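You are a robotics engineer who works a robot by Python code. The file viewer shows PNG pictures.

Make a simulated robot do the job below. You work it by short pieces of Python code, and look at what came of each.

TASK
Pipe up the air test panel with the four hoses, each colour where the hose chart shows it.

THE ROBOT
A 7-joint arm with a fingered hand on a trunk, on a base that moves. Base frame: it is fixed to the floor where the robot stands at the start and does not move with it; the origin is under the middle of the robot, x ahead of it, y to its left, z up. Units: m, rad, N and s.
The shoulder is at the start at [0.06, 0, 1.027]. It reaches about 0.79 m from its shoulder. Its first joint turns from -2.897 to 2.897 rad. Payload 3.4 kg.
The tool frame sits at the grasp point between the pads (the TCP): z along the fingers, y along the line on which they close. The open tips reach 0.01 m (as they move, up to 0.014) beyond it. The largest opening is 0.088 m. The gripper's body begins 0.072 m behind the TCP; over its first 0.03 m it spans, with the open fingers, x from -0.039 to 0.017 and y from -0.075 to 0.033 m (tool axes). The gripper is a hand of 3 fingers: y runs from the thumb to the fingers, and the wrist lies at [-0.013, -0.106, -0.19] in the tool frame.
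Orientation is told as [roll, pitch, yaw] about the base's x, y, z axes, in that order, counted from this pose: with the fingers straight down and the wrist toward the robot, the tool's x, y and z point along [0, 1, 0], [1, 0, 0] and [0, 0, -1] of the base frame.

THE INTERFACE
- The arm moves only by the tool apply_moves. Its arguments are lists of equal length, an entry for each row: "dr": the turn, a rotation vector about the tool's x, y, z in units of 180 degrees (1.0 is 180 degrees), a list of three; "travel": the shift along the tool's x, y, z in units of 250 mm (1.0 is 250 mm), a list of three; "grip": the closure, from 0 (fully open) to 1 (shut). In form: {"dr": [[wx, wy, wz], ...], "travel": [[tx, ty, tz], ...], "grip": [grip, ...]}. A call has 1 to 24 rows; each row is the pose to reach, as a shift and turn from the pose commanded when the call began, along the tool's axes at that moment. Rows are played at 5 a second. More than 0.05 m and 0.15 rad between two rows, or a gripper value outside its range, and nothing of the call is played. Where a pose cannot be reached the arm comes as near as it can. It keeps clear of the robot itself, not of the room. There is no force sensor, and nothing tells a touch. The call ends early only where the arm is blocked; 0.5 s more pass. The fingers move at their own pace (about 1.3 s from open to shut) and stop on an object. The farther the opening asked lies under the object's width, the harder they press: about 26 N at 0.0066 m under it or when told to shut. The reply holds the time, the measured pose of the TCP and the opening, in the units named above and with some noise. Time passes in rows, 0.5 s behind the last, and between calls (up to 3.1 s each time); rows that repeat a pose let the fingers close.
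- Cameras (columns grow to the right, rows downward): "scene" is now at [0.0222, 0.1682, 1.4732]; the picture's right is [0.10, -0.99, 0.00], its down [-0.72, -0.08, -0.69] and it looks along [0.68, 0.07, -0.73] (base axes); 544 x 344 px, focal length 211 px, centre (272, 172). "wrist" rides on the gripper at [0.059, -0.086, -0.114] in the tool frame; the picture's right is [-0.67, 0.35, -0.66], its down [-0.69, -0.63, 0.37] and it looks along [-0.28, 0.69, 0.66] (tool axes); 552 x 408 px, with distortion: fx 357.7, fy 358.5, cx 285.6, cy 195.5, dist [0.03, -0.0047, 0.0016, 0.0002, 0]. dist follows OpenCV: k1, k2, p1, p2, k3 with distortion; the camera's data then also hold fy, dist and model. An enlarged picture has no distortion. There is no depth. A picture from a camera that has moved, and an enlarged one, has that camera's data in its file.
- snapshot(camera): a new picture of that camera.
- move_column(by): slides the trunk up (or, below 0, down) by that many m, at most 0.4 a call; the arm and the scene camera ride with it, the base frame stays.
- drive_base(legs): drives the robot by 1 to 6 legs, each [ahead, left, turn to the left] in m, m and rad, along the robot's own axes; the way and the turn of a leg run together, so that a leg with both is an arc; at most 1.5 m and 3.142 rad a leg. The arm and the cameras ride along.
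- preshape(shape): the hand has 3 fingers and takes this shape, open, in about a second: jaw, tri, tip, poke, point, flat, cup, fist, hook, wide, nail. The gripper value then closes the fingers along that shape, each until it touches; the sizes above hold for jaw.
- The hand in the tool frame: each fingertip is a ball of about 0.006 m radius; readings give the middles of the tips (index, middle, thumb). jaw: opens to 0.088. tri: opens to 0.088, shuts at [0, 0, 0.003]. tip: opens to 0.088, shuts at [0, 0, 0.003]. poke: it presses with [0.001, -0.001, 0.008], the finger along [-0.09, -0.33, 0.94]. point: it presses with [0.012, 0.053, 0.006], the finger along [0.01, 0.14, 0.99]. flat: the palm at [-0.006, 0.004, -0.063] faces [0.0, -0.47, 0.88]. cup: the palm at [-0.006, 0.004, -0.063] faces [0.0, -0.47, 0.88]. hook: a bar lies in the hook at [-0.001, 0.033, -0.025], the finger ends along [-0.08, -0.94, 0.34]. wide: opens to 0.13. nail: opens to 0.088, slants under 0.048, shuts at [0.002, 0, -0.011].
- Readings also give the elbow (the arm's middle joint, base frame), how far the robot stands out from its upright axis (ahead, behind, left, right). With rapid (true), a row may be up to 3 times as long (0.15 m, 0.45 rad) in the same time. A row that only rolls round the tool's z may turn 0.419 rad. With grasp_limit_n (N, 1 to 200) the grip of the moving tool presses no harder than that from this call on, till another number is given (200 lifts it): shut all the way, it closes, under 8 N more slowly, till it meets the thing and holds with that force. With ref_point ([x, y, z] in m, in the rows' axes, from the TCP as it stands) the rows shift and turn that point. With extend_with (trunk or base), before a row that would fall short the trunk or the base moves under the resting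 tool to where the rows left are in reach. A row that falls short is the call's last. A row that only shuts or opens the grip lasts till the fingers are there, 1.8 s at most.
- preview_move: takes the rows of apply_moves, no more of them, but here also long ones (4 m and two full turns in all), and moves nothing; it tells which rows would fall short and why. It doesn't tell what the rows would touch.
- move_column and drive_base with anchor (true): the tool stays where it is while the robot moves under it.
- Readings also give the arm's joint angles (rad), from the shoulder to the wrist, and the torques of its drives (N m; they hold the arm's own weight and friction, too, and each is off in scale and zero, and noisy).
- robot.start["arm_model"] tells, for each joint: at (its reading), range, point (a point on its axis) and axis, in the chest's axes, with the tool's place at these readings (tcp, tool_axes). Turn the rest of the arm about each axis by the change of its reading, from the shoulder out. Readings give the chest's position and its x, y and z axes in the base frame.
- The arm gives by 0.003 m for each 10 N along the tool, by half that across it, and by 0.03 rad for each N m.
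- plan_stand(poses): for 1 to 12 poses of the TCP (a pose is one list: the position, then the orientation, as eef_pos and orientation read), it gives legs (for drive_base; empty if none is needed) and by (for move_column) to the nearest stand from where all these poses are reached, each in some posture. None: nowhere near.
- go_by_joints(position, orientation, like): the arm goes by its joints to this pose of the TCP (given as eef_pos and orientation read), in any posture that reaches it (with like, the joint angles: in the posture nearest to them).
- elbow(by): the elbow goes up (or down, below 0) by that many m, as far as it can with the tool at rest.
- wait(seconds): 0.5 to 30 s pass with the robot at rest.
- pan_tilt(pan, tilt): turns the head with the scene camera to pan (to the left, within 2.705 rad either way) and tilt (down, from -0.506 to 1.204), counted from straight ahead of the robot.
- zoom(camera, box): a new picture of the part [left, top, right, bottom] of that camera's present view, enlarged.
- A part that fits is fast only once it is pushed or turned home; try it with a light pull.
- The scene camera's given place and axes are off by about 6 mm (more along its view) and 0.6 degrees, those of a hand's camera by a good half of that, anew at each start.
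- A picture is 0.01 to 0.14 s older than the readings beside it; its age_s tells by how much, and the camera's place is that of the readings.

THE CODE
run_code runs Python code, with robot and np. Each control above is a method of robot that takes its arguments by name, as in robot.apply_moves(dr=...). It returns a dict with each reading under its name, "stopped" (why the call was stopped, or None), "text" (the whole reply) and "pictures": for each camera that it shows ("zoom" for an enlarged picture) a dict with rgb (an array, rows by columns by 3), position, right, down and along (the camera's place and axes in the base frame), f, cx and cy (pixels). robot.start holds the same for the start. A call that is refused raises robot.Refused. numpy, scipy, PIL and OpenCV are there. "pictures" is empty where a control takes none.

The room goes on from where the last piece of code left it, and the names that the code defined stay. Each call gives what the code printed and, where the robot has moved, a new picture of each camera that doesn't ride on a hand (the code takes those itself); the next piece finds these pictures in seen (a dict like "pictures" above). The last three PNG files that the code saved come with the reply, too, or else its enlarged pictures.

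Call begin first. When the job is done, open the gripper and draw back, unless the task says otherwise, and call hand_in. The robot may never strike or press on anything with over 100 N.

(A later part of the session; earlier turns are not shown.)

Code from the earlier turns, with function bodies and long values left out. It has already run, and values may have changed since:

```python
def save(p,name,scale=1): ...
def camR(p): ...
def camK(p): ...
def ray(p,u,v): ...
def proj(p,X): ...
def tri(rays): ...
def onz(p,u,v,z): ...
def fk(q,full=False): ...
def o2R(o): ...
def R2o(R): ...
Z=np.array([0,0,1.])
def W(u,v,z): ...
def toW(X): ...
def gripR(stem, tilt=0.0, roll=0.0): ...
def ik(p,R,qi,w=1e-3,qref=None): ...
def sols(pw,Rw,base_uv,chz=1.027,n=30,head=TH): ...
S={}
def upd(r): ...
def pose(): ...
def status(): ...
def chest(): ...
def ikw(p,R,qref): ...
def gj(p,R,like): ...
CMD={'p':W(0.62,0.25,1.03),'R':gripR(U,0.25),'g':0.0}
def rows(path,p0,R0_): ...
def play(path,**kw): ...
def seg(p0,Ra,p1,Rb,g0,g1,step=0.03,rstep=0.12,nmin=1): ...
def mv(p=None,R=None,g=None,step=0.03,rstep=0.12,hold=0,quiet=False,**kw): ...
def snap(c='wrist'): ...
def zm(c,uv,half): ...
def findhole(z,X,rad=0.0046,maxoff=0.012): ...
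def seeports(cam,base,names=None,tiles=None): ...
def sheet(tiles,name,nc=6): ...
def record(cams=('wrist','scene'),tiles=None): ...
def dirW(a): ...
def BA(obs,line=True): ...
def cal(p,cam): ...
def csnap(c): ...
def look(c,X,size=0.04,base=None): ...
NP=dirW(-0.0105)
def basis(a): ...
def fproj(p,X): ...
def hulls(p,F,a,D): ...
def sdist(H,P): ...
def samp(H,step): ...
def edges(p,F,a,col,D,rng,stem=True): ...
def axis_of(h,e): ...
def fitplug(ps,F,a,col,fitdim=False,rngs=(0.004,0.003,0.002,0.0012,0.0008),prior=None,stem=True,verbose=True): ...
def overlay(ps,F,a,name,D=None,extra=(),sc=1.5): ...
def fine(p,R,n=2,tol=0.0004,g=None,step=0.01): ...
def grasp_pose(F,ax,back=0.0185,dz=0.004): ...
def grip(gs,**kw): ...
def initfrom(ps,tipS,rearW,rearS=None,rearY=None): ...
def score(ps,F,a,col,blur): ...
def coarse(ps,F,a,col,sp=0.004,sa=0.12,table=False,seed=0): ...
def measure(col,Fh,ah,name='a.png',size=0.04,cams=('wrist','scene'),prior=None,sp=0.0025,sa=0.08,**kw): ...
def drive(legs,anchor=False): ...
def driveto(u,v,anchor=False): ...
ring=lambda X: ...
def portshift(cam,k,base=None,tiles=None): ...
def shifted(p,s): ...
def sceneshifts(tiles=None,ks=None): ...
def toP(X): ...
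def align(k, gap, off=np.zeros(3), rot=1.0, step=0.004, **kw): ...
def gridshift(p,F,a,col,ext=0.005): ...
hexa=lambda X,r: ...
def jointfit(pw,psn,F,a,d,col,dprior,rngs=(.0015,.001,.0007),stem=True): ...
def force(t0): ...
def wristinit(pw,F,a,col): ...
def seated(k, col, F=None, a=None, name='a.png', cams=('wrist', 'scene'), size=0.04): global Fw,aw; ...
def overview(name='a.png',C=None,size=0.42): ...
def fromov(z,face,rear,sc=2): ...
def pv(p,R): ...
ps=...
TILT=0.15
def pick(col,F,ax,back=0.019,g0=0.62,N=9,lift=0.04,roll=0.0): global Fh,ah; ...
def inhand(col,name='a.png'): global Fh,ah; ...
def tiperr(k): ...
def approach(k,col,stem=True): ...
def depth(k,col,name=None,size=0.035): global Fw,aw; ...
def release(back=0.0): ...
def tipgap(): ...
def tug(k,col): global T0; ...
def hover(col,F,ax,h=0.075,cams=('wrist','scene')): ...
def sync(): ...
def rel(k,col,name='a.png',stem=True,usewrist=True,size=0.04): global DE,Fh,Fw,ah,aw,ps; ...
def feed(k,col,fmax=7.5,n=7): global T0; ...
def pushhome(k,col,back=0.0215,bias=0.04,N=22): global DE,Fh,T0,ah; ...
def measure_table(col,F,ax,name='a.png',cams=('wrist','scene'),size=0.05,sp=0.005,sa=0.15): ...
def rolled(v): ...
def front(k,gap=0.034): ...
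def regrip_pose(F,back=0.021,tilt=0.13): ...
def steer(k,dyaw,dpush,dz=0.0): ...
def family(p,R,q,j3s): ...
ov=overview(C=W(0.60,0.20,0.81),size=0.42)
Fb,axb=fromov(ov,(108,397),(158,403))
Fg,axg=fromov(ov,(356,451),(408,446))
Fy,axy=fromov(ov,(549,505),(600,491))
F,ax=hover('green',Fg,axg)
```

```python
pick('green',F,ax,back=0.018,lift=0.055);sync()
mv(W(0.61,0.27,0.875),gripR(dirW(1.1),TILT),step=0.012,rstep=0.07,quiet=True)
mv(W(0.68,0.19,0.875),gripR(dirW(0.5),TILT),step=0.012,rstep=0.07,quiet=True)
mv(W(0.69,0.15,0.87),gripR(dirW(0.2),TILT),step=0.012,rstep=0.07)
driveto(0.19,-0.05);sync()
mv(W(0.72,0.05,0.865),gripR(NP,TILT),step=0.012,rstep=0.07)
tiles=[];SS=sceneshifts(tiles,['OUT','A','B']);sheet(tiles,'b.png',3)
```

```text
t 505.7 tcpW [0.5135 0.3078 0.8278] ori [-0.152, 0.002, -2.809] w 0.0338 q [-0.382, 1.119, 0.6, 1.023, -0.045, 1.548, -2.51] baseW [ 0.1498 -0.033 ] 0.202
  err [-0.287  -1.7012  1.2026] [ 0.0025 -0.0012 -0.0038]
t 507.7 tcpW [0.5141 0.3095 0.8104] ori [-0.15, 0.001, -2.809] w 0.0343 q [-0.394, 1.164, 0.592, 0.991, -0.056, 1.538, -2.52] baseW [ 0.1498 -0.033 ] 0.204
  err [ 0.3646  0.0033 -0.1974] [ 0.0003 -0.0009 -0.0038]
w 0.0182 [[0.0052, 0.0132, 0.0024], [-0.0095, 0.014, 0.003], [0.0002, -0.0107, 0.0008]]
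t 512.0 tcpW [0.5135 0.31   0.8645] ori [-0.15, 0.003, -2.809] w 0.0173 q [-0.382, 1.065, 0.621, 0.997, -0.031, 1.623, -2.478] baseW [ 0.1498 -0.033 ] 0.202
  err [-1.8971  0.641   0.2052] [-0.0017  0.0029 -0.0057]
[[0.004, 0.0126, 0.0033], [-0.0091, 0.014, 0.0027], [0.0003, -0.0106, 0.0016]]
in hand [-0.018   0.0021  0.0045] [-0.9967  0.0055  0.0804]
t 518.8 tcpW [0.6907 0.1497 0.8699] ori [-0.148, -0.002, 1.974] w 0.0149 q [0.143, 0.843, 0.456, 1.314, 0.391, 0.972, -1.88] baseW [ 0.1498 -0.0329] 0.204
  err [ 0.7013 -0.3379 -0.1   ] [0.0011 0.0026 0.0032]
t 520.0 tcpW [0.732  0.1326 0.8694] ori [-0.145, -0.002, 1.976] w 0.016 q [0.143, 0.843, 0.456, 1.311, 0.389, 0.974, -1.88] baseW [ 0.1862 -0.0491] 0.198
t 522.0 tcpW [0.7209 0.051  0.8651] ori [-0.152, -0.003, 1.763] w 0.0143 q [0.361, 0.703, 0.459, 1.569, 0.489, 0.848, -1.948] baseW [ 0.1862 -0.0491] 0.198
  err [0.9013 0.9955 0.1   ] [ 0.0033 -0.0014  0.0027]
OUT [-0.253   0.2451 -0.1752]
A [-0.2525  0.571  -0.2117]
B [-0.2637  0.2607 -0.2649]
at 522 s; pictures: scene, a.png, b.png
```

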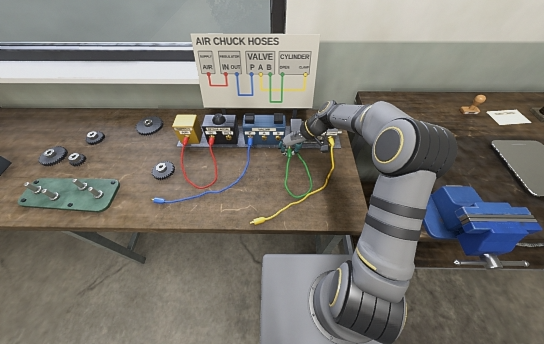

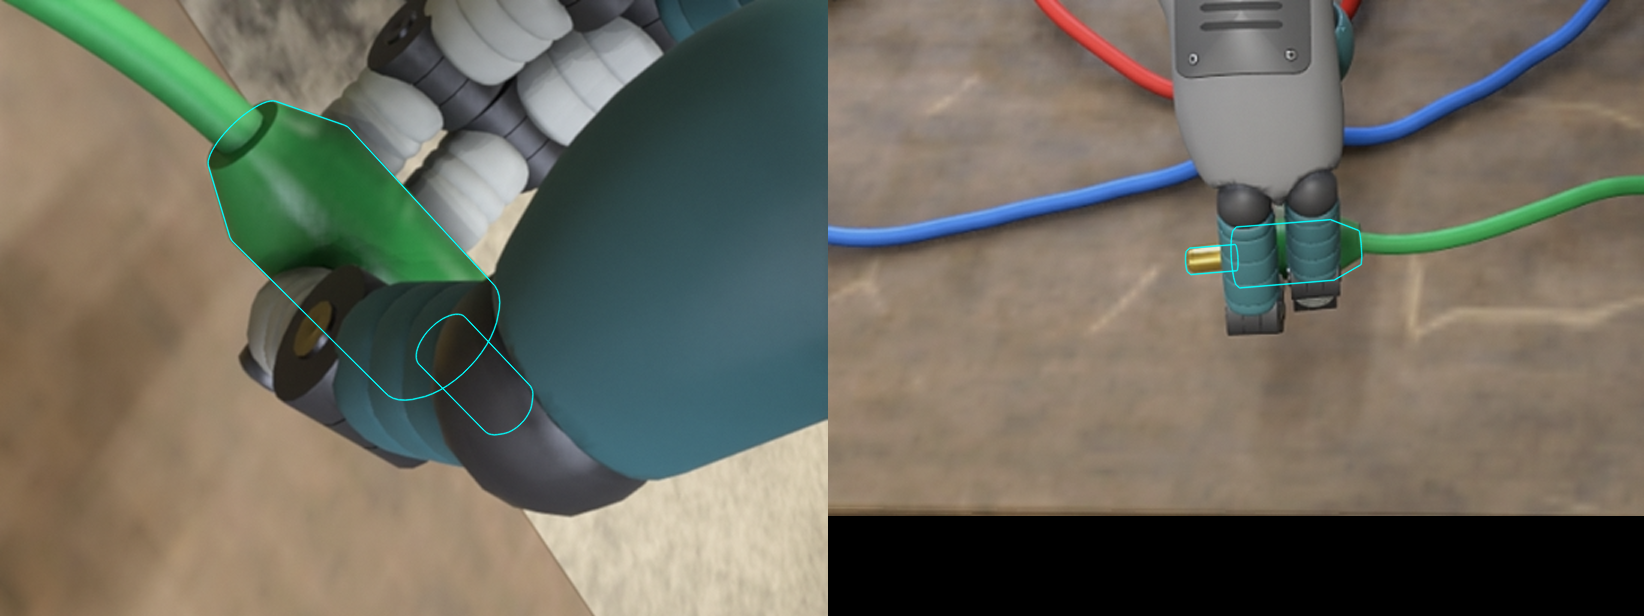

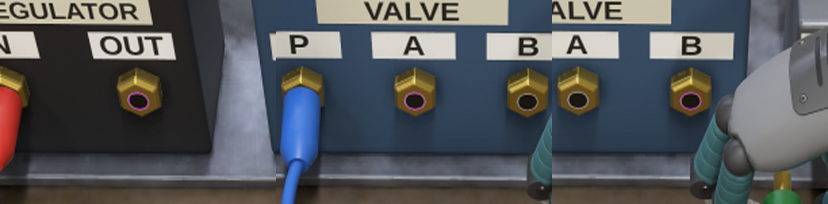

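```python
inhand('green','b.png')
p,R=front('B');mv(p+0.012*Z,R,step=0.01,quiet=True);mv(p,R,step=0.01,hold=2)
DE=np.zeros(3);rel('B','green')
e=tiperr('B')
if np.hypot(e[1],e[2])<0.006 and len(ps[1]['_E'][0])>80:approach('B','green')
```

```text
in hand [-0.0146  0.0021  0.004 ] [-0.995   0.0027  0.0999]
t 524.5 tcpW [0.7403 0.0928 0.8528] ori [-0.106, 0.002, 1.759] w 0.0124 q [0.215, 0.829, 0.422, 1.384, 0.433, 0.874, -1.799] baseW [ 0.1862 -0.0491] 0.198
  err [-0.2594  0.4652  0.3819] [-0.0009 -0.0063  0.0015]
 n [(76, 0), (104, 28)] med 0.109 port seen armerr [-0.06 -0.36  0.05] hand [-0.0158  0.0022  0.0039] [-0.9992 -0.0253  0.0302]
 TIP mm (in,left,up) [-33.13  -0.17   1.79] face [-47.08   0.2    0.73] axis [ 0.997 -0.026  0.076]
 n [(75, 0), (104, 27)] med 0.099 port seen armerr [-0.24  0.2  -0.08] hand [-0.0158  0.0021  0.004 ] [-0.9994 -0.0273  0.022 ]
 TIP mm (in,left,up) [-27.99  -0.5    0.27] face [-41.98  -0.41  -0.05] axis [ 1.    -0.007  0.023]
 n [(75, 0), (102, 21)] med 0.076 no port armerr [-0.36  0.1  -0.25] hand [-0.0162  0.0017  0.0041] [-0.9995 -0.0302 -0.0054]
 TIP mm (in,left,up) [-6.83 -0.03 -0.24] face [-20.82   0.12  -0.71] axis [ 0.999 -0.01   0.034]
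 n [(75, 0), (104, 18)] med 0.076 no port armerr [-0.78  0.53 -0.62] hand [-0.0154  0.0021  0.0025] [-0.9994 -0.033  -0.012 ]
 TIP mm (in,left,up) [-4.14 -0.08  1.68] face [-18.13   0.11   1.12] axis [ 0.999 -0.013  0.04 ]
 n [(74, 0), (108, 19)] med 0.062 no port armerr [-0.23 -0.21 -0.23] hand [-0.0152  0.001   0.0036] [-0.9984 -0.0566 -0.006 ]
 TIP mm (in,left,up) [-1.65 -0.58 -2.03] face [-15.63  -0.06  -2.51] axis [ 0.999 -0.037  0.034]
 n [(75, 0), (105, 19)] med 0.075 no port armerr [-0.45  0.53 -0.42] hand [-0.016   0.0016  0.0021] [-0.9986 -0.0529 -0.0053]
 TIP mm (in,left,up) [-4.37  0.06  1.34] face [-18.36   0.52   0.87] axis [ 0.999 -0.033  0.033]
t 530.3 tcpW [0.7695 0.0922 0.8529] ori [-0.028, 0.005, 1.78] w 0.0125 q [0.129, 1.007, 0.372, 1.038, 0.372, 1.089, -1.689] baseW [ 0.1862 -0.0491] 0.198
at 530 s; pictures: scene, c.png, b.png, a.png
```

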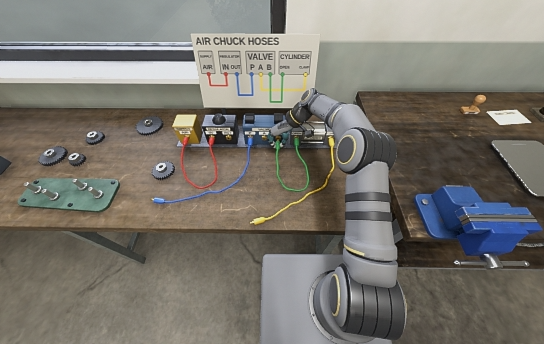

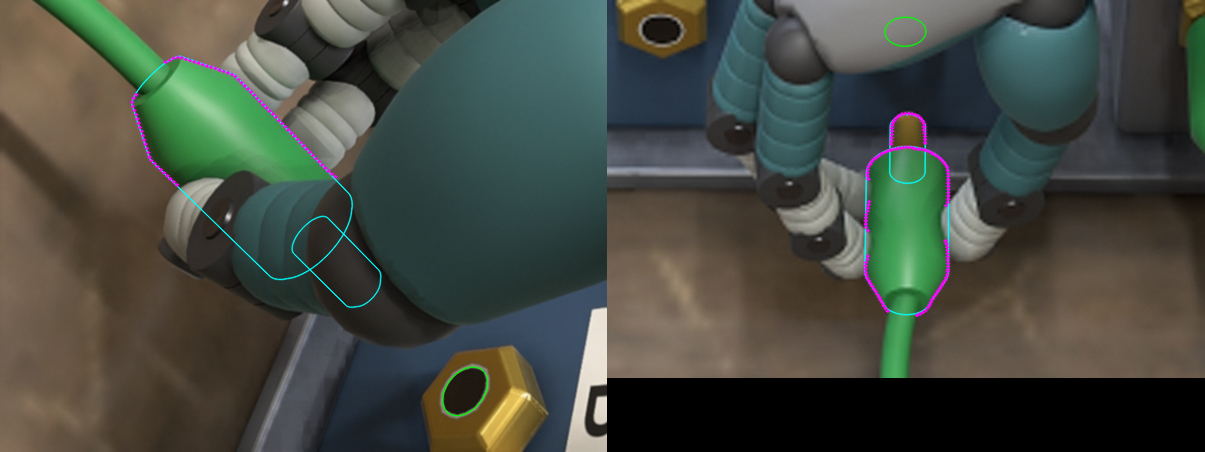

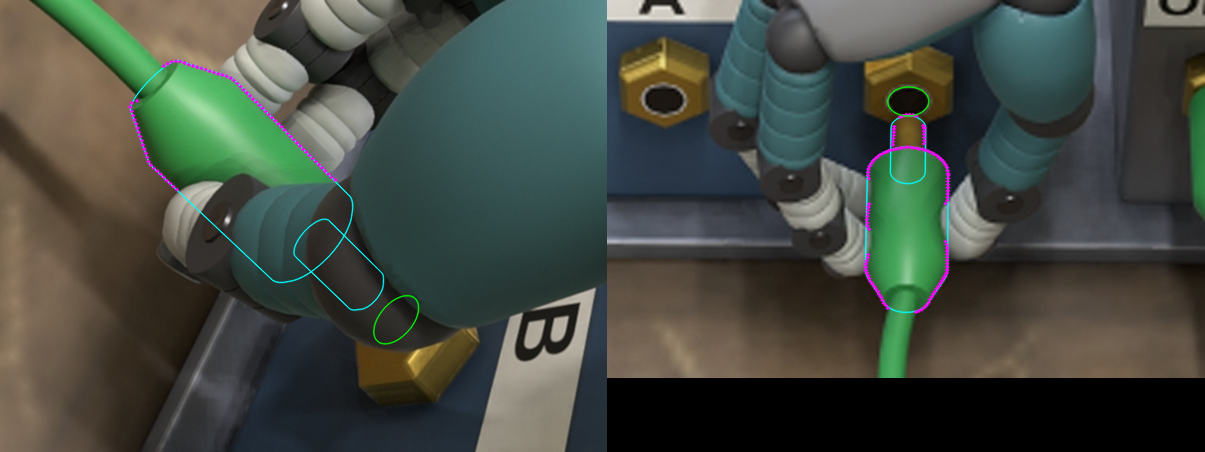

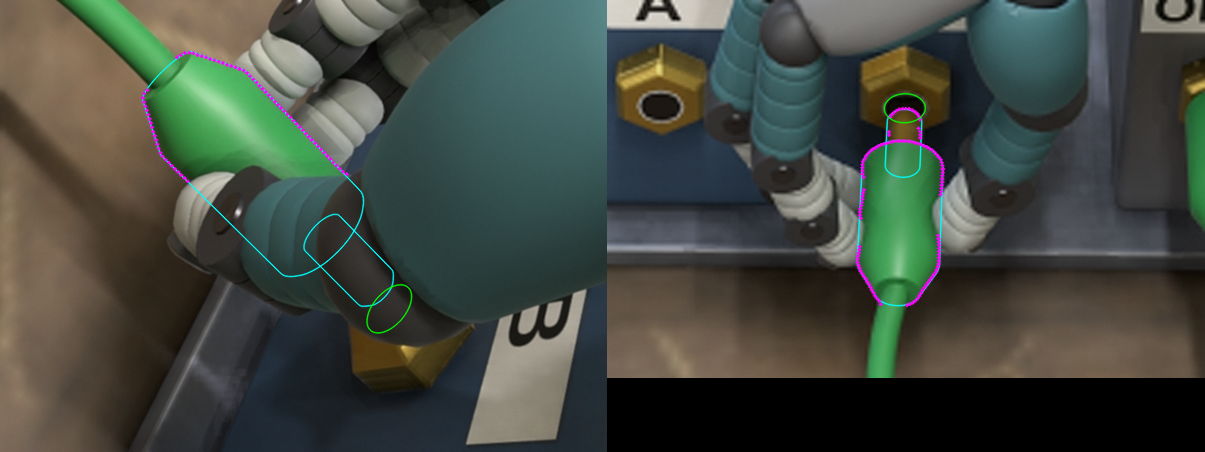

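```python
mv(CMD['p']-0.0007*Z,quiet=True)
g=feed('B','green')
if g>-0.009:
    release(0.001);g=depth('B','green')
    if g>-0.0095:pushhome('B','green')
```

```text
force [ 0.8 -0.1  0.7]
  DEPTH face [-11.96   0.55  -0.09] axis [ 0.999 -0.047  0.007] 106
tcp [0.7789 0.0914 0.8539] force [ 2.6 -0.4  1.1]
  DEPTH face [-10.75   0.1   -0.04] axis [ 1.    -0.01   0.003] 103
tcp [0.7792 0.091  0.8521] force [ 4.8 -0.1  1. ]
  DEPTH face [-9.95  0.22 -0.06] axis [ 1.    -0.022  0.005] 104
tcp [0.7828 0.0904 0.8526] force [ 4.7 -0.1  0.7]
  DEPTH face [-7.04 -0.05  0.07] axis [ 1.    -0.001 -0.007] 102
w 0.0245 [[0.0061, 0.0189, 0.0037], [-0.009, 0.0188, 0.0047], [0.0002, -0.02, 0.0021]]
  DEPTH face [-7.14  0.19 -0.05] axis [ 1.    -0.022  0.006] 126
t 539.1 tcpW [0.7745 0.0921 0.8493] ori [-0.131, 0.0, 1.757] w 0.0245 q [0.171, 0.942, 0.403, 1.185, 0.394, 0.927, -1.77] baseW [ 0.1862 -0.0491] 0.198
  err [-0.2892  0.0288 -0.3181] [ 0.0002 -0.001  -0.0033]
w 0.0162 [[0.0046, 0.0126, 0.0032], [-0.0094, 0.0134, 0.0032], [-0.0001, -0.0111, 0.002]]
  DEPTH face [-7.05  0.12 -0.13] axis [ 1.    -0.015  0.014] 106
w 0.0125 [[0.0058, 0.0112, 0.003], [-0.0088, 0.0137, 0.0029], [0.0005, -0.0106, 0.0026]]
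gap 0.02305 [ 0.5 -0.9 -0. ]
  DEPTH face [-7.06  0.19 -0.17] axis [ 1.    -0.02   0.019] 99
room 0.0271 gap 0.0235 yawed 0.06 force [ 7.4 -1.2 -0. ] [0.0015, -0.0106, 0.0026]  DEPTH face [-7.22 -0.24 -0.16] axis [1.    0.021 0.017] 94
room 0.0259 gap 0.0229 yawed 0.04 force [12.9 -1.8 -0. ] [0.0024, -0.0104, 0.002]  DEPTH face [-6.14  0.31 -0.14] axis [ 0.999 -0.03   0.017] 97
room 0.0252 gap 0.0227 yawed 0.07 force [16.9 -2.3  1.1] [0.0024, -0.0104, 0.002]  DEPTH face [-5.14  0.08 -0.06] axis [ 1.    -0.023  0.008] 98
room 0.0202 gap 0.0238 yawed 0.09 force [13.9 -2.3 -0.8] [0.0054, -0.0104, 0.0009]  DEPTH face [-4.51  0.03 -0.06] axis [ 1.    -0.013  0.009] 97
room 0.0194 gap 0.0224 yawed 0.10 force [15.1 -2.7 -0.4] [0.0058, -0.0089, 0.0009]  DEPTH face [-1.99  0.05 -0.04] axis [ 1.    -0.015  0.01 ] 97
room 0.0156 gap 0.0205 yawed 0.11 force [13.  -2.5 -1.3] [0.0069, -0.0086, 0.0009]  DEPTH face [-0.46 -0.08  0.  ] axis [ 1.    -0.002 -0.002] 102
room 0.0132 gap 0.0215 yawed 0.11 force [20.  -0.7 -2.3] [0.0081, -0.0091, 0.0015]  DEPTH face [-0.29 -0.1   0.01] axis [ 1.    -0.003 -0.006] 100
out of room
w 0.027 [[0.0049, 0.0184, 0.0032], [-0.0094, 0.0191, 0.0035], [0.0016, -0.0199, 0.0017]]
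  DEPTH face [-0.46 -0.1   0.01] axis [ 1.     0.001 -0.004] 125
at 552 s; pictures: scene, c.png, a.png, b.png
```

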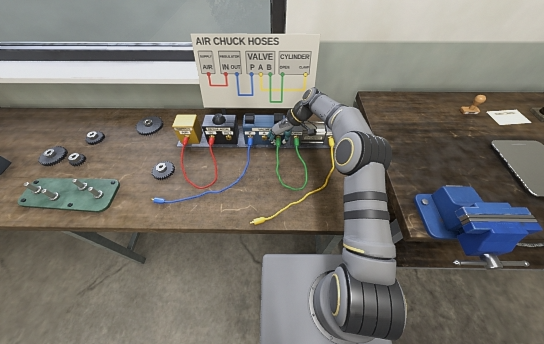

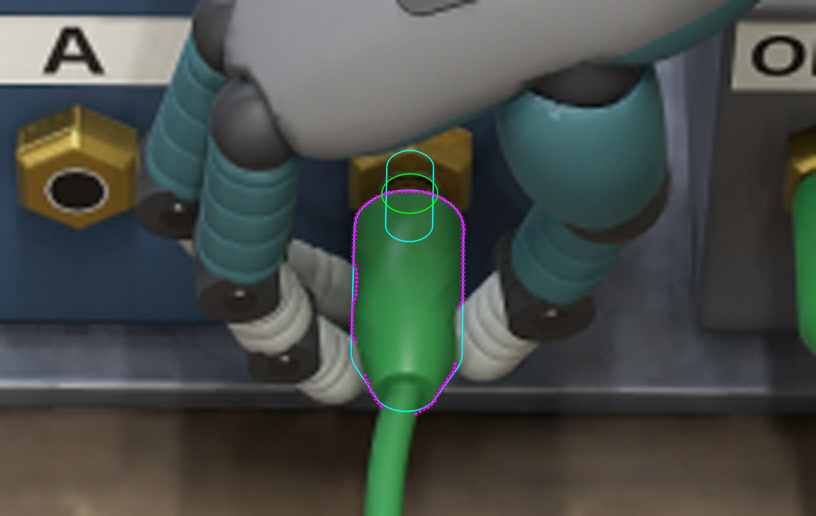

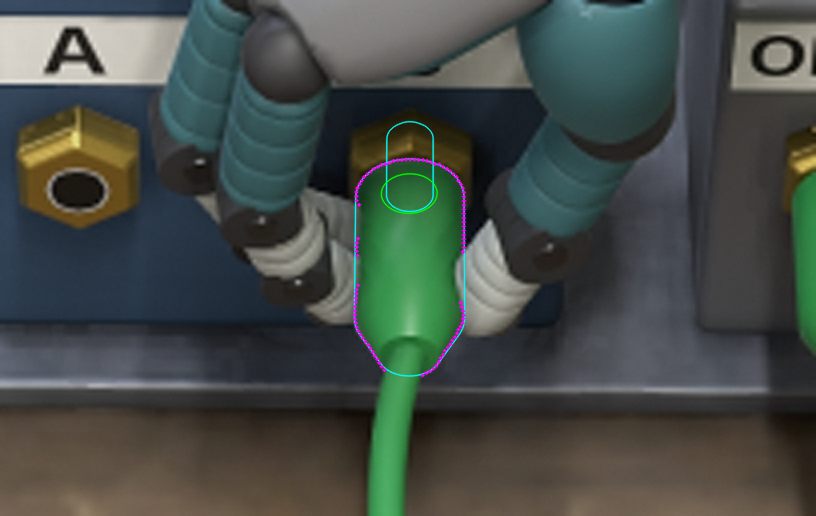

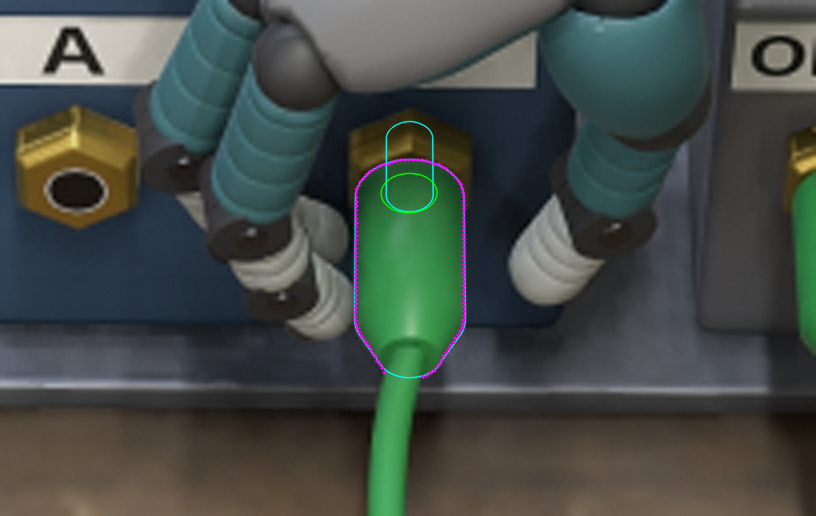

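```python
tug('B','green');sync()
mv(W(0.64,0.10,0.97),step=0.03,quiet=True)
driveto(0.08,-0.08);sync()
mv(W(0.49,0.13,0.94),gripR(dirW(1.2),TILT),step=0.03)
F,ax=hover('yellow',Fy,axy,h=0.065);print(toW(S['elbow']))
```

```text
t 553.2 tcpW [0.7855 0.0925 0.8499] ori [-0.134, 0.001, 1.759] w 0.0271 q [0.155, 0.988, 0.4, 1.1, 0.377, 0.962, -1.754] baseW [ 0.1862 -0.0491] 0.198
  err [0.0721 0.563  0.2819] [-0.0002 -0.0041 -0.0013]
w 0.0162 [[0.0048, 0.0127, 0.0035], [-0.0084, 0.013, 0.0031], [0.0, -0.0122, 0.0017]]
pull [-3.5 -1.  -1.3]
pull [-6.3 -0.1 -0. ]
  DEPTH face [-0.39 -0.06  0.01] axis [ 1.     0.004 -0.003] 117
w 0.0294 [[0.0045, 0.0211, 0.0027], [-0.0088, 0.0214, 0.0023], [-0.0003, -0.0211, 0.0016]]
  DEPTH face [-0.39 -0.08  0.01] axis [ 1.     0.005 -0.005] 126
t 562.2 tcpW [0.7177 0.0915 0.9508] ori [-0.135, -0.001, 1.762] w 0.0293 q [0.276, 0.565, 0.478, 1.48, 0.456, 0.986, -1.717] baseW [ 0.1862 -0.0491] 0.198
  err [-1.3709 -1.0754  1.1819] [ 0.0019 -0.0047  0.0017]
t 564.8 tcpW [0.5325 0.0683 0.9688] ori [-0.132, 0.0, 1.761] w 0.0293 q [0.382, 0.257, 0.557, 1.845, 0.613, 0.941, -1.794] baseW [ 0.0832 -0.0791] 0.202
t 567.4 tcpW [0.4898 0.1299 0.9391] ori [-0.15, 0.002, 2.972] w 0.0293 q [0.126, 0.682, 0.682, 1.421, 0.161, 1.497, -2.353] baseW [ 0.0833 -0.0791] 0.202
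  err [-0.2326 -0.1127 -0.9   ] [-0.0003 -0.002   0.0012]
every row is in reach
t 569.4 tcpW [0.4786 0.1725 0.8759] ori [-0.146, 0.004, -2.652] w 0.0367 q [-0.161, 0.983, 0.686, 1.152, -0.175, 1.705, -2.7] baseW [ 0.0833 -0.0791] 0.202
  err [1.5635 2.6006 0.4   ] [-0.0017 -0.0054  0.0045]
fit F [0.4753 0.1723 0.809 ] head 1.865 elev -0.000 n [(142, 38)] med res 0.036
fit F [0.4756 0.1733 0.809 ] head 1.872 elev -0.000 n [(108, 26)] med res 0.062
[ 0.3655 -0.0208  1.1506]
at 569 s; pictures: scene, b.png, a.png
```

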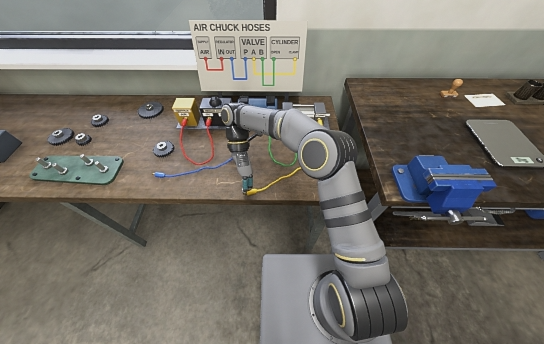

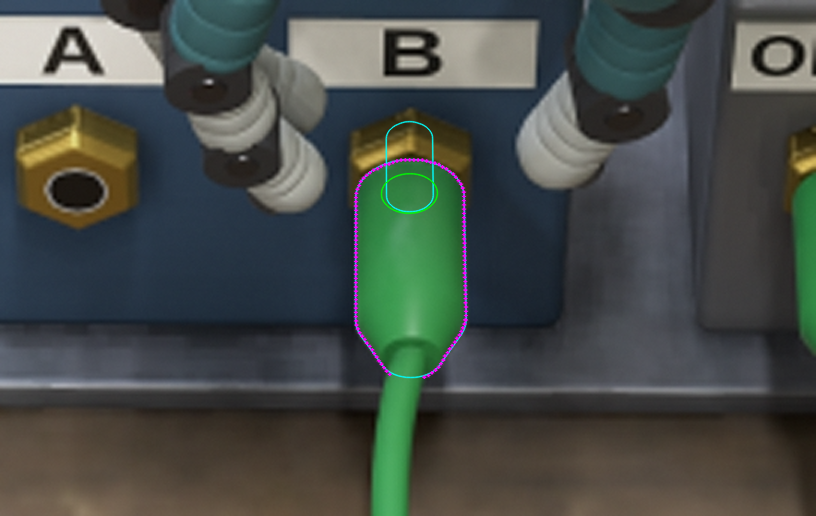

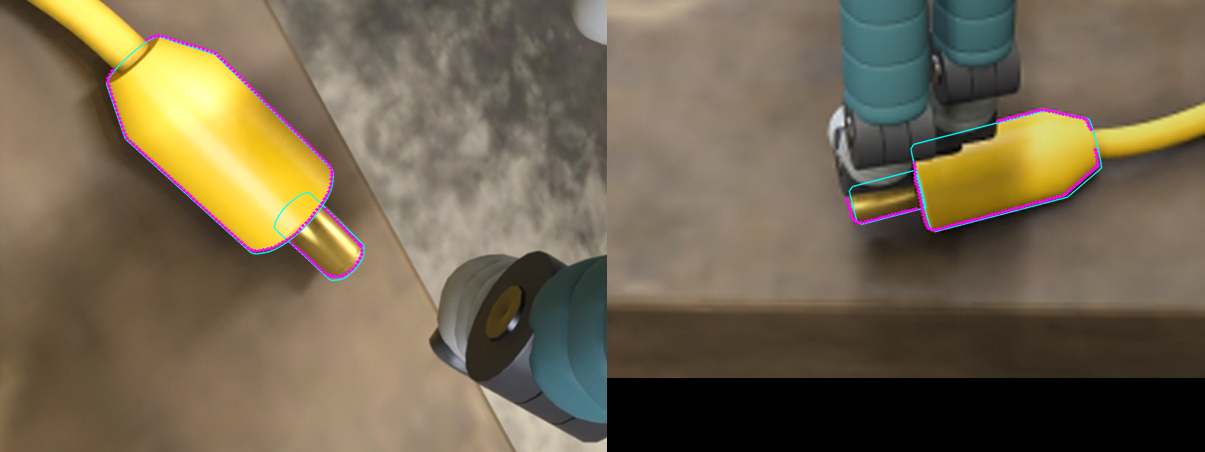

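```python
pick('yellow',F,ax,back=0.0185,g0=0.64,lift=0.04);sync()
mv(W(0.53,0.15,0.94),gripR(dirW(1.5),TILT),step=0.012,rstep=0.07,quiet=True)
mv(W(0.60,0.185,0.975),gripR(dirW(1.0),TILT),step=0.012,rstep=0.07)
ov=overview('b.png',C=W(0.66,0.05,0.83),size=0.3)
```

```text
t 571.7 tcpW [0.482  0.1556 0.8265] ori [-0.146, -0.007, -2.645] w 0.0317 q [-0.14, 1.061, 0.651, 1.183, -0.218, 1.623, -2.754] baseW [ 0.0833 -0.0791] 0.202
  err [ 0.2227  0.4008 -0.0976] [-0.0069  0.0042 -0.0003]
t 573.7 tcpW [0.4817 0.1561 0.8108] ori [-0.152, 0.004, -2.645] w 0.0317 q [-0.138, 1.084, 0.646, 1.192, -0.229, 1.585, -2.763] baseW [ 0.0833 -0.0791] 0.202
  err [-0.0898  0.8723  0.2024] [ 0.0037 -0.0026 -0.0003]
w 0.0166 [[0.0041, 0.013, 0.003], [-0.0082, 0.0146, 0.0024], [0.0013, -0.0122, 0.0024]]
t 577.0 tcpW [0.4819 0.1556 0.8497] ori [-0.152, 0.004, -2.645] w 0.0167 q [-0.122, 1.007, 0.672, 1.199, -0.202, 1.651, -2.747] baseW [ 0.0833 -0.0791] 0.202
  err [ 1.4096  2.0347 -0.8953] [ 0.0043 -0.0038 -0.0005]
[[0.0041, 0.0124, 0.003], [-0.0082, 0.0146, 0.0024], [0.0019, -0.0117, 0.0013]]
in hand [-0.0176  0.002   0.0057] [-0.9916  0.0022  0.1294]
t 580.8 tcpW [0.5753 0.1741 0.9635] ori [-0.145, -0.007, 2.944] w 0.0144 q [-0.278, 1.251, 0.654, 0.244, -0.007, 2.005, -2.189] baseW [ 0.0833 -0.0791] 0.202
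  err [-24.7479 -10.9148 -11.5   ] [-0.0028  0.0081  0.1732]
at 581 s; pictures: scene, a.png, b.png
```

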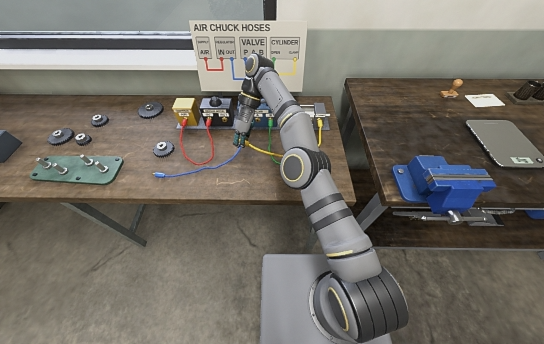

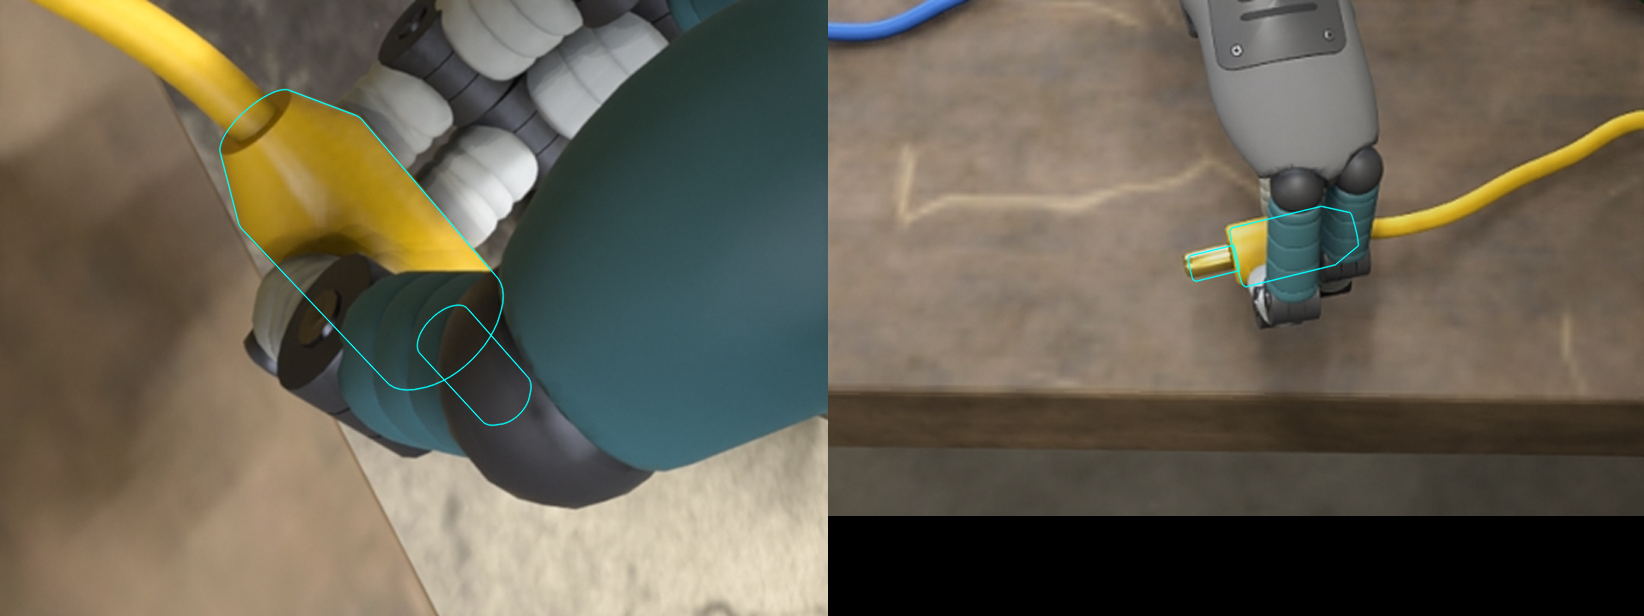

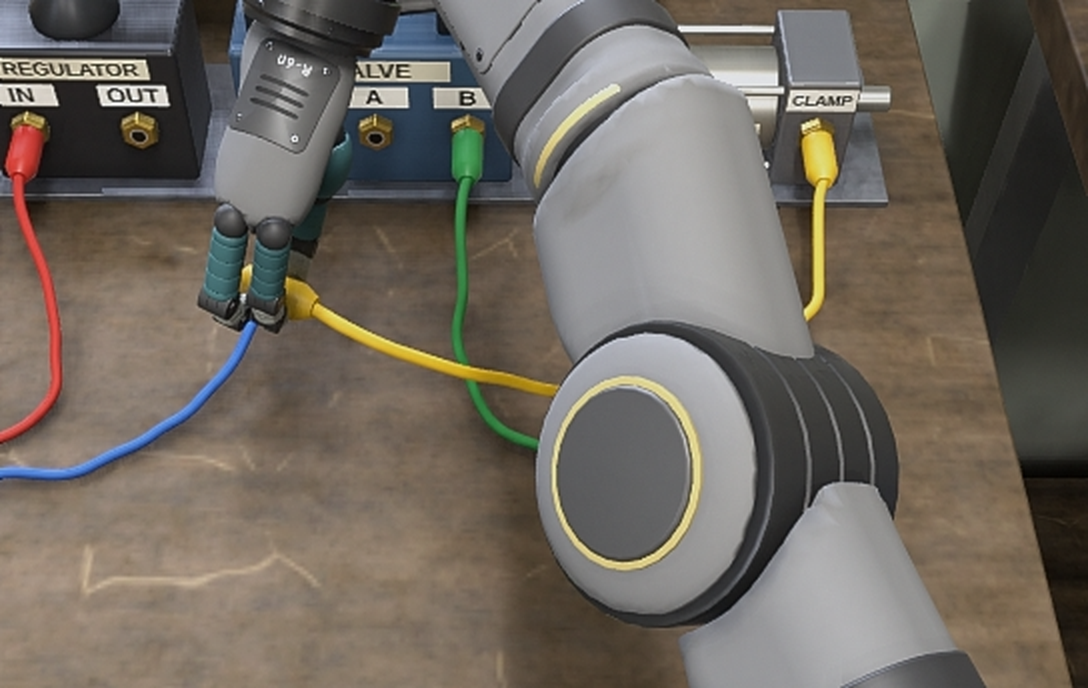

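```python
print(S['text'][:600])
sync()
driveto(0.185,-0.016,anchor=True);sync()
for (u,v,z_,h) in [(0.63,0.185,0.96,0.7),(0.69,0.18,0.94,0.3),(0.715,0.15,0.90,0.0)]:
    p,R=W(u,v,z_),gripR(dirW(h),TILT)
    if not pv(p,R):break
    mv(p,R,step=0.012,rstep=0.07)
mv(W(0.715,0.105,0.885),step=0.012)
tiles=[];SS=sceneshifts(tiles,['OUT','A']);sheet(tiles,'b.png',2)
inhand('yellow')
```

```text
t: 580.8
eef_pos: [0.5292, 0.2849, 0.9635]
orientation: [-0.145, -0.007, 2.944]
gripper_width: 0.0144
shape: jaw
fingertips: [[0.0048, 0.0115, 0.0024], [-0.0106, 0.0134, 0.0028], [0.0003, -0.0114, 0.0024]]
joint angles: [-0.278, 1.251, 0.654, 0.244, -0.007, 2.005, -2.189]
joint torques: [-0.6, -13.61, 1.68, -3.99, 0.29, 0.23, 0.03]
elbow: [0.372, 0.0844, 1.0876]
out of reach, approached as far as the arm can: row 6 (row 6: joint 6 at its end (1 is at the shoulder); short by 0.009 m and 0.052 rad)
joints allow a turn about the tool's z of: [0.0, 0.0]
trunk travel left (down, up): [-0.503, 0.087
t 581.7 tcpW [0.5766 0.1727 0.963 ] ori [-0.145, -0.004, 2.947] w 0.0144 q [-0.276, 1.25, 0.654, 0.244, -0.009, 2.007, -2.192] baseW [ 0.0835 -0.0847] 0.199
would fall short: row 2, 3, 4 (row 2: the arm is stretched; short by 0.016 m and 0.122 rad; the last pose is in reach with the trunk moved by 0.05 m; with extend_with the robot looks for a place from which the rows are in reach)
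t 582.2 tcpW [0.577  0.1707 0.9612] ori [-0.144, -0.004, 2.946] w 0.0144 q [-0.251, 1.243, 0.698, 0.288, -0.047, 1.986, -2.194] baseW [ 0.0835 -0.0847] 0.199
  err [-137.9917   65.6682   76.2   ] [-0.001   0.0002 -0.001 ]
OUT [-0.9401  0.5129 -0.9049]
A [-0.8965  1.0135 -0.9179]
in hand [-0.0187  0.0021  0.0053] [-0.9953  0.0021  0.097 ]
at 582 s; pictures: scene, b.png, a.png
```

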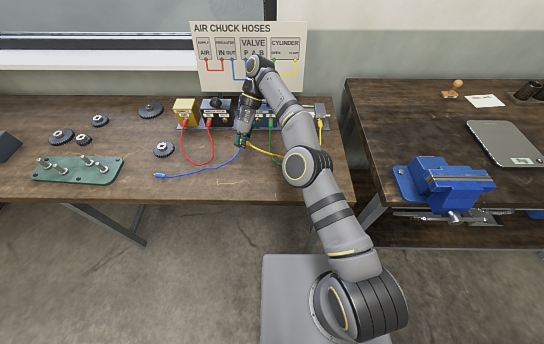

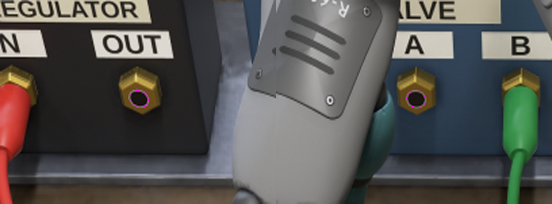

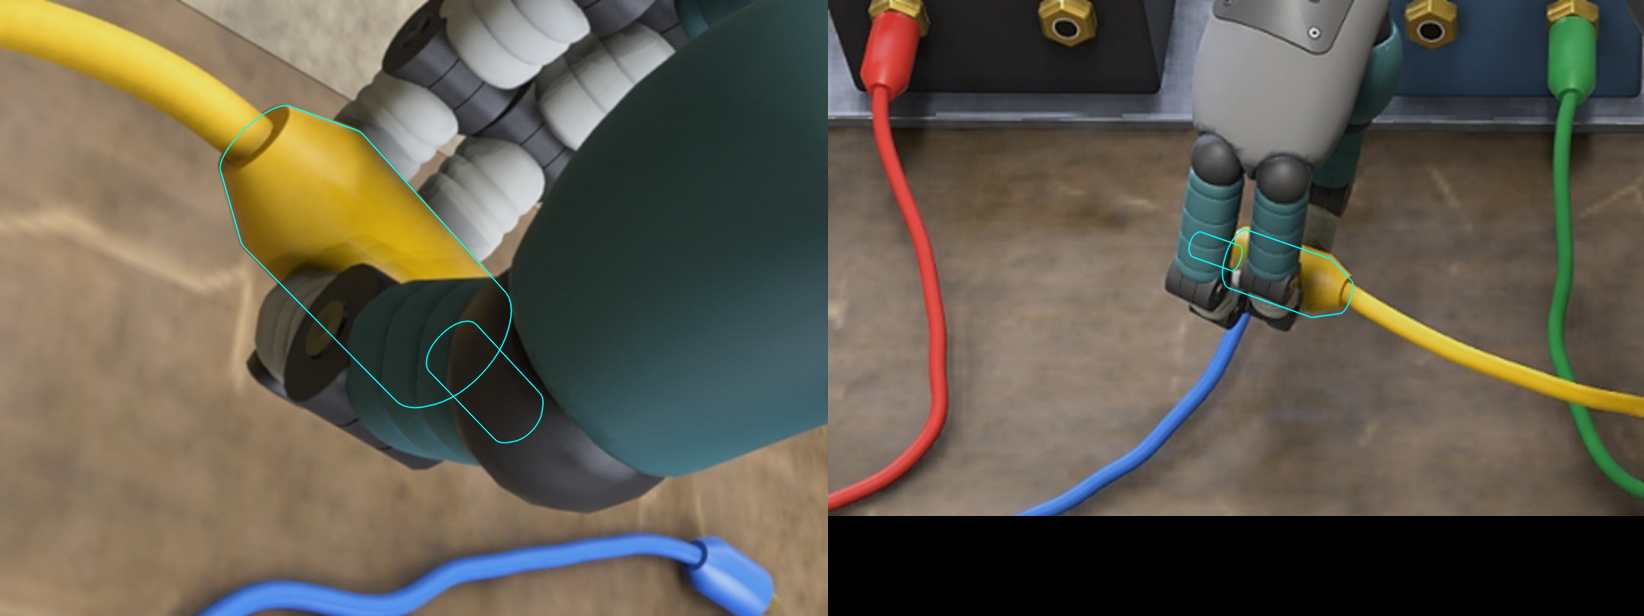

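```python
def play(path,**kw):
    r=None
    for i in range(0,len(path),24):
        sg=path[i:i+24]
        r=upd(robot.apply_moves(**rows(sg,CMD['p'],CMD['R']),**kw))
        if r.get('stopped') or 'out of reach' in r['text']:
            sync();CMD['g']=sg[-1][2];raise RuntimeError(r['text'])
        CMD['p'],CMD['R'],CMD['g']=sg[-1]
    return r
sync()
p,R=W(0.535,0.135,0.945),gripR(dirW(1.0),TILT)
if pv(p,R):
    mv(p,R,step=0.01,rstep=0.06)
    driveto(0.185,-0.03);sync()
    for (u,v,z_,h) in [(0.67,0.185,0.945,0.5),(0.70,0.17,0.92,0.15),(0.715,0.11,0.89,0.0)]:
        p,R=W(u,v,z_),gripR(dirW(h),TILT)
        if not pv(p,R):break
        mv(p,R,step=0.012,rstep=0.07)
    tiles=[];SS=sceneshifts(tiles,['OUT','A']);sheet(tiles,'b.png',2)
    inhand('yellow')
```

```text
every row is in reach
t 583.7 tcpW [0.5357 0.1357 0.9455] ori [-0.152, 0.006, 2.771] w 0.0153 q [0.166, 0.812, 0.766, 1.246, 0.091, 1.475, -2.159] baseW [ 0.0835 -0.0847] 0.199
  err [0.7326 0.6707 0.5   ] [-0.0003 -0.0063  0.0002]
t 585.2 tcpW [0.6341 0.1912 0.9455] ori [-0.151, 0.005, 2.774] w 0.015 q [0.166, 0.812, 0.766, 1.246, 0.091, 1.477, -2.159] baseW [ 0.1856 -0.0267] 0.201
every row is in reach
t 587.2 tcpW [0.6716 0.1854 0.9445] ori [-0.148, 0.004, 2.272] w 0.0153 q [0.241, 0.728, 0.712, 1.356, 0.225, 1.183, -1.876] baseW [ 0.1855 -0.0267] 0.201
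  err [ 1.6141  0.3659 -0.5   ] [-0.0043 -0.001   0.0012]
every row is in reach
t 588.9 tcpW [0.7014 0.1701 0.9211] ori [-0.146, 0.0, 1.922] w 0.0153 q [0.271, 0.703, 0.651, 1.456, 0.291, 0.925, -1.707] baseW [ 0.1855 -0.0267] 0.201
  err [1.3842 0.1481 1.1   ] [-0.0014  0.0038  0.0012]
every row is in reach
t 590.5 tcpW [0.716  0.111  0.8888] ori [-0.147, 0.0, 1.772] w 0.0153 q [0.391, 0.719, 0.621, 1.532, 0.33, 0.831, -1.756] baseW [ 0.1855 -0.0267] 0.203
  err [ 1.0173  0.9612 -1.2   ] [-0.0006  0.0029  0.0012]
OUT [-0.271   0.1966 -0.2164]
in hand [-0.0158  0.002   0.0049] [-0.994   0.0061  0.1094]
at 591 s; pictures: scene, b.png, a.png
```

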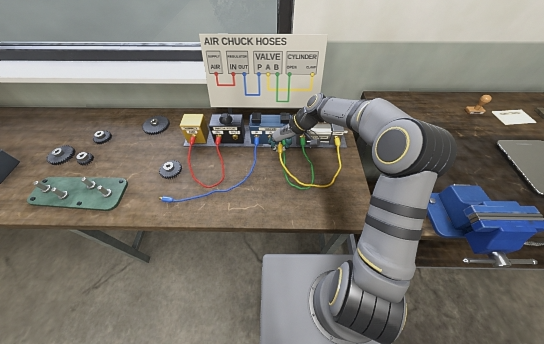

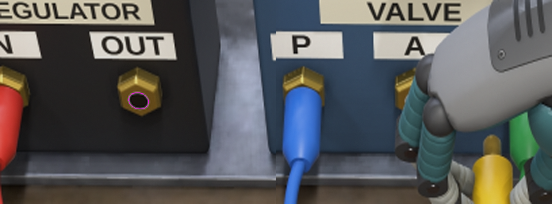

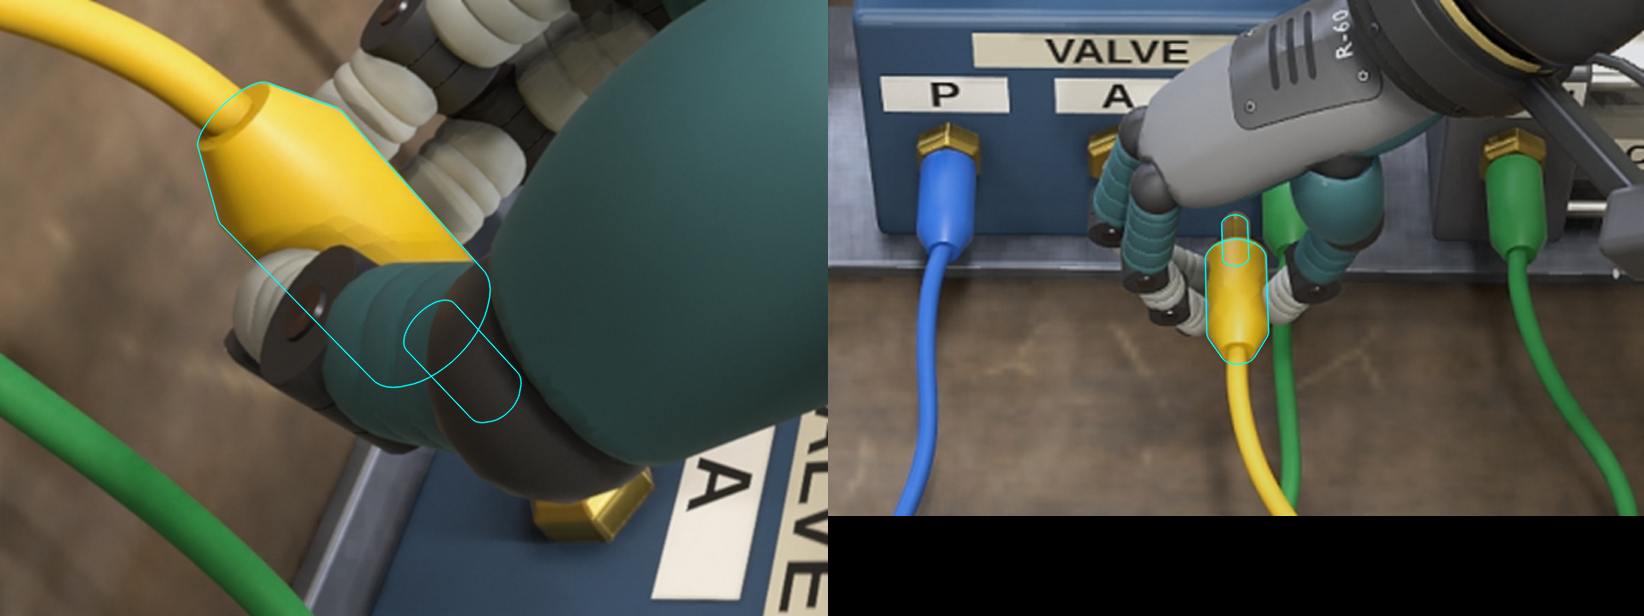

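```python
mv(W(0.71,0.088,0.885),step=0.012,quiet=True)
tiles=[];SS=sceneshifts(tiles,['OUT','A'])
if 'A' in SS:
    p,R=front('A');mv(p+0.025*Z,R,step=0.01,quiet=True);mv(p,R,step=0.008,hold=2)
    DE=np.zeros(3);rel('A','yellow')
    e=tiperr('A')
    if np.hypot(e[1],e[2])<0.006 and len(ps[1]['_E'][0])>80:
        align('A',0.027,rot=0.8,quiet=True);rel('A','yellow',name='c.png')
        align('A',0.008,rot=0.6,quiet=True);rel('A','yellow',name='b.png',usewrist=False)
        e=tiperr('A');align('A',0.003,off=0.4*e[2]*Z,rot=0,quiet=True);rel('A','yellow',name='a.png',usewrist=False)
```

```text
OUT [-0.2866  0.2811 -0.2103]
A [-0.232   0.6301 -0.2144]
t 594.4 tcpW [0.7417 0.1476 0.8529] ori [-0.107, -0.004, 1.758] w 0.0153 q [0.232, 0.904, 0.565, 1.326, 0.271, 0.827, -1.656] baseW [ 0.1855 -0.0267] 0.201
  err [ 1.9585 -0.1049 -0.1518] [0.0034 0.0033 0.0038]
 n [(73, 0), (107, 25)] med 0.063 port seen armerr [0.14 0.73 0.25] hand [-0.0157  0.0024  0.0045] [-0.993   0.0027  0.118 ]
 TIP mm (in,left,up) [-32.07   1.12   0.35] face [-46.07   1.12   0.51] axis [ 1.     0.    -0.011]
 n [(75, 0), (106, 25)] med 0.101 port seen armerr [ 1.33 -0.48  0.88] hand [-0.0142  0.0035  0.0057] [-0.9938  0.0143  0.11  ]
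 TIP mm (in,left,up) [-27.7    0.23   0.3 ] face [-41.69   0.05   0.23] axis [1.    0.013 0.005]
 n [(76, 0), (105, 22)] med 0.09 no port armerr [ 0.06  0.19 -0.05] hand [-0.0164  0.0026  0.0063] [-0.9947  0.0147  0.1014]
 TIP mm (in,left,up) [-6.87 -0.24 -1.17] face [-20.86  -0.27  -1.43] axis [1.    0.002 0.018]
 n [(72, 0), (111, 18)] med 0.055 no port armerr [0.45 1.1  0.25] hand [-0.0158  0.0019  0.0067] [-0.9953 -0.014   0.0961]
 TIP mm (in,left,up) [-3.41 -0.55 -0.19] face [-17.41  -0.18  -0.53] axis [ 0.999 -0.026  0.024]
at 598 s; pictures: scene, c.png, b.png, a.png
```

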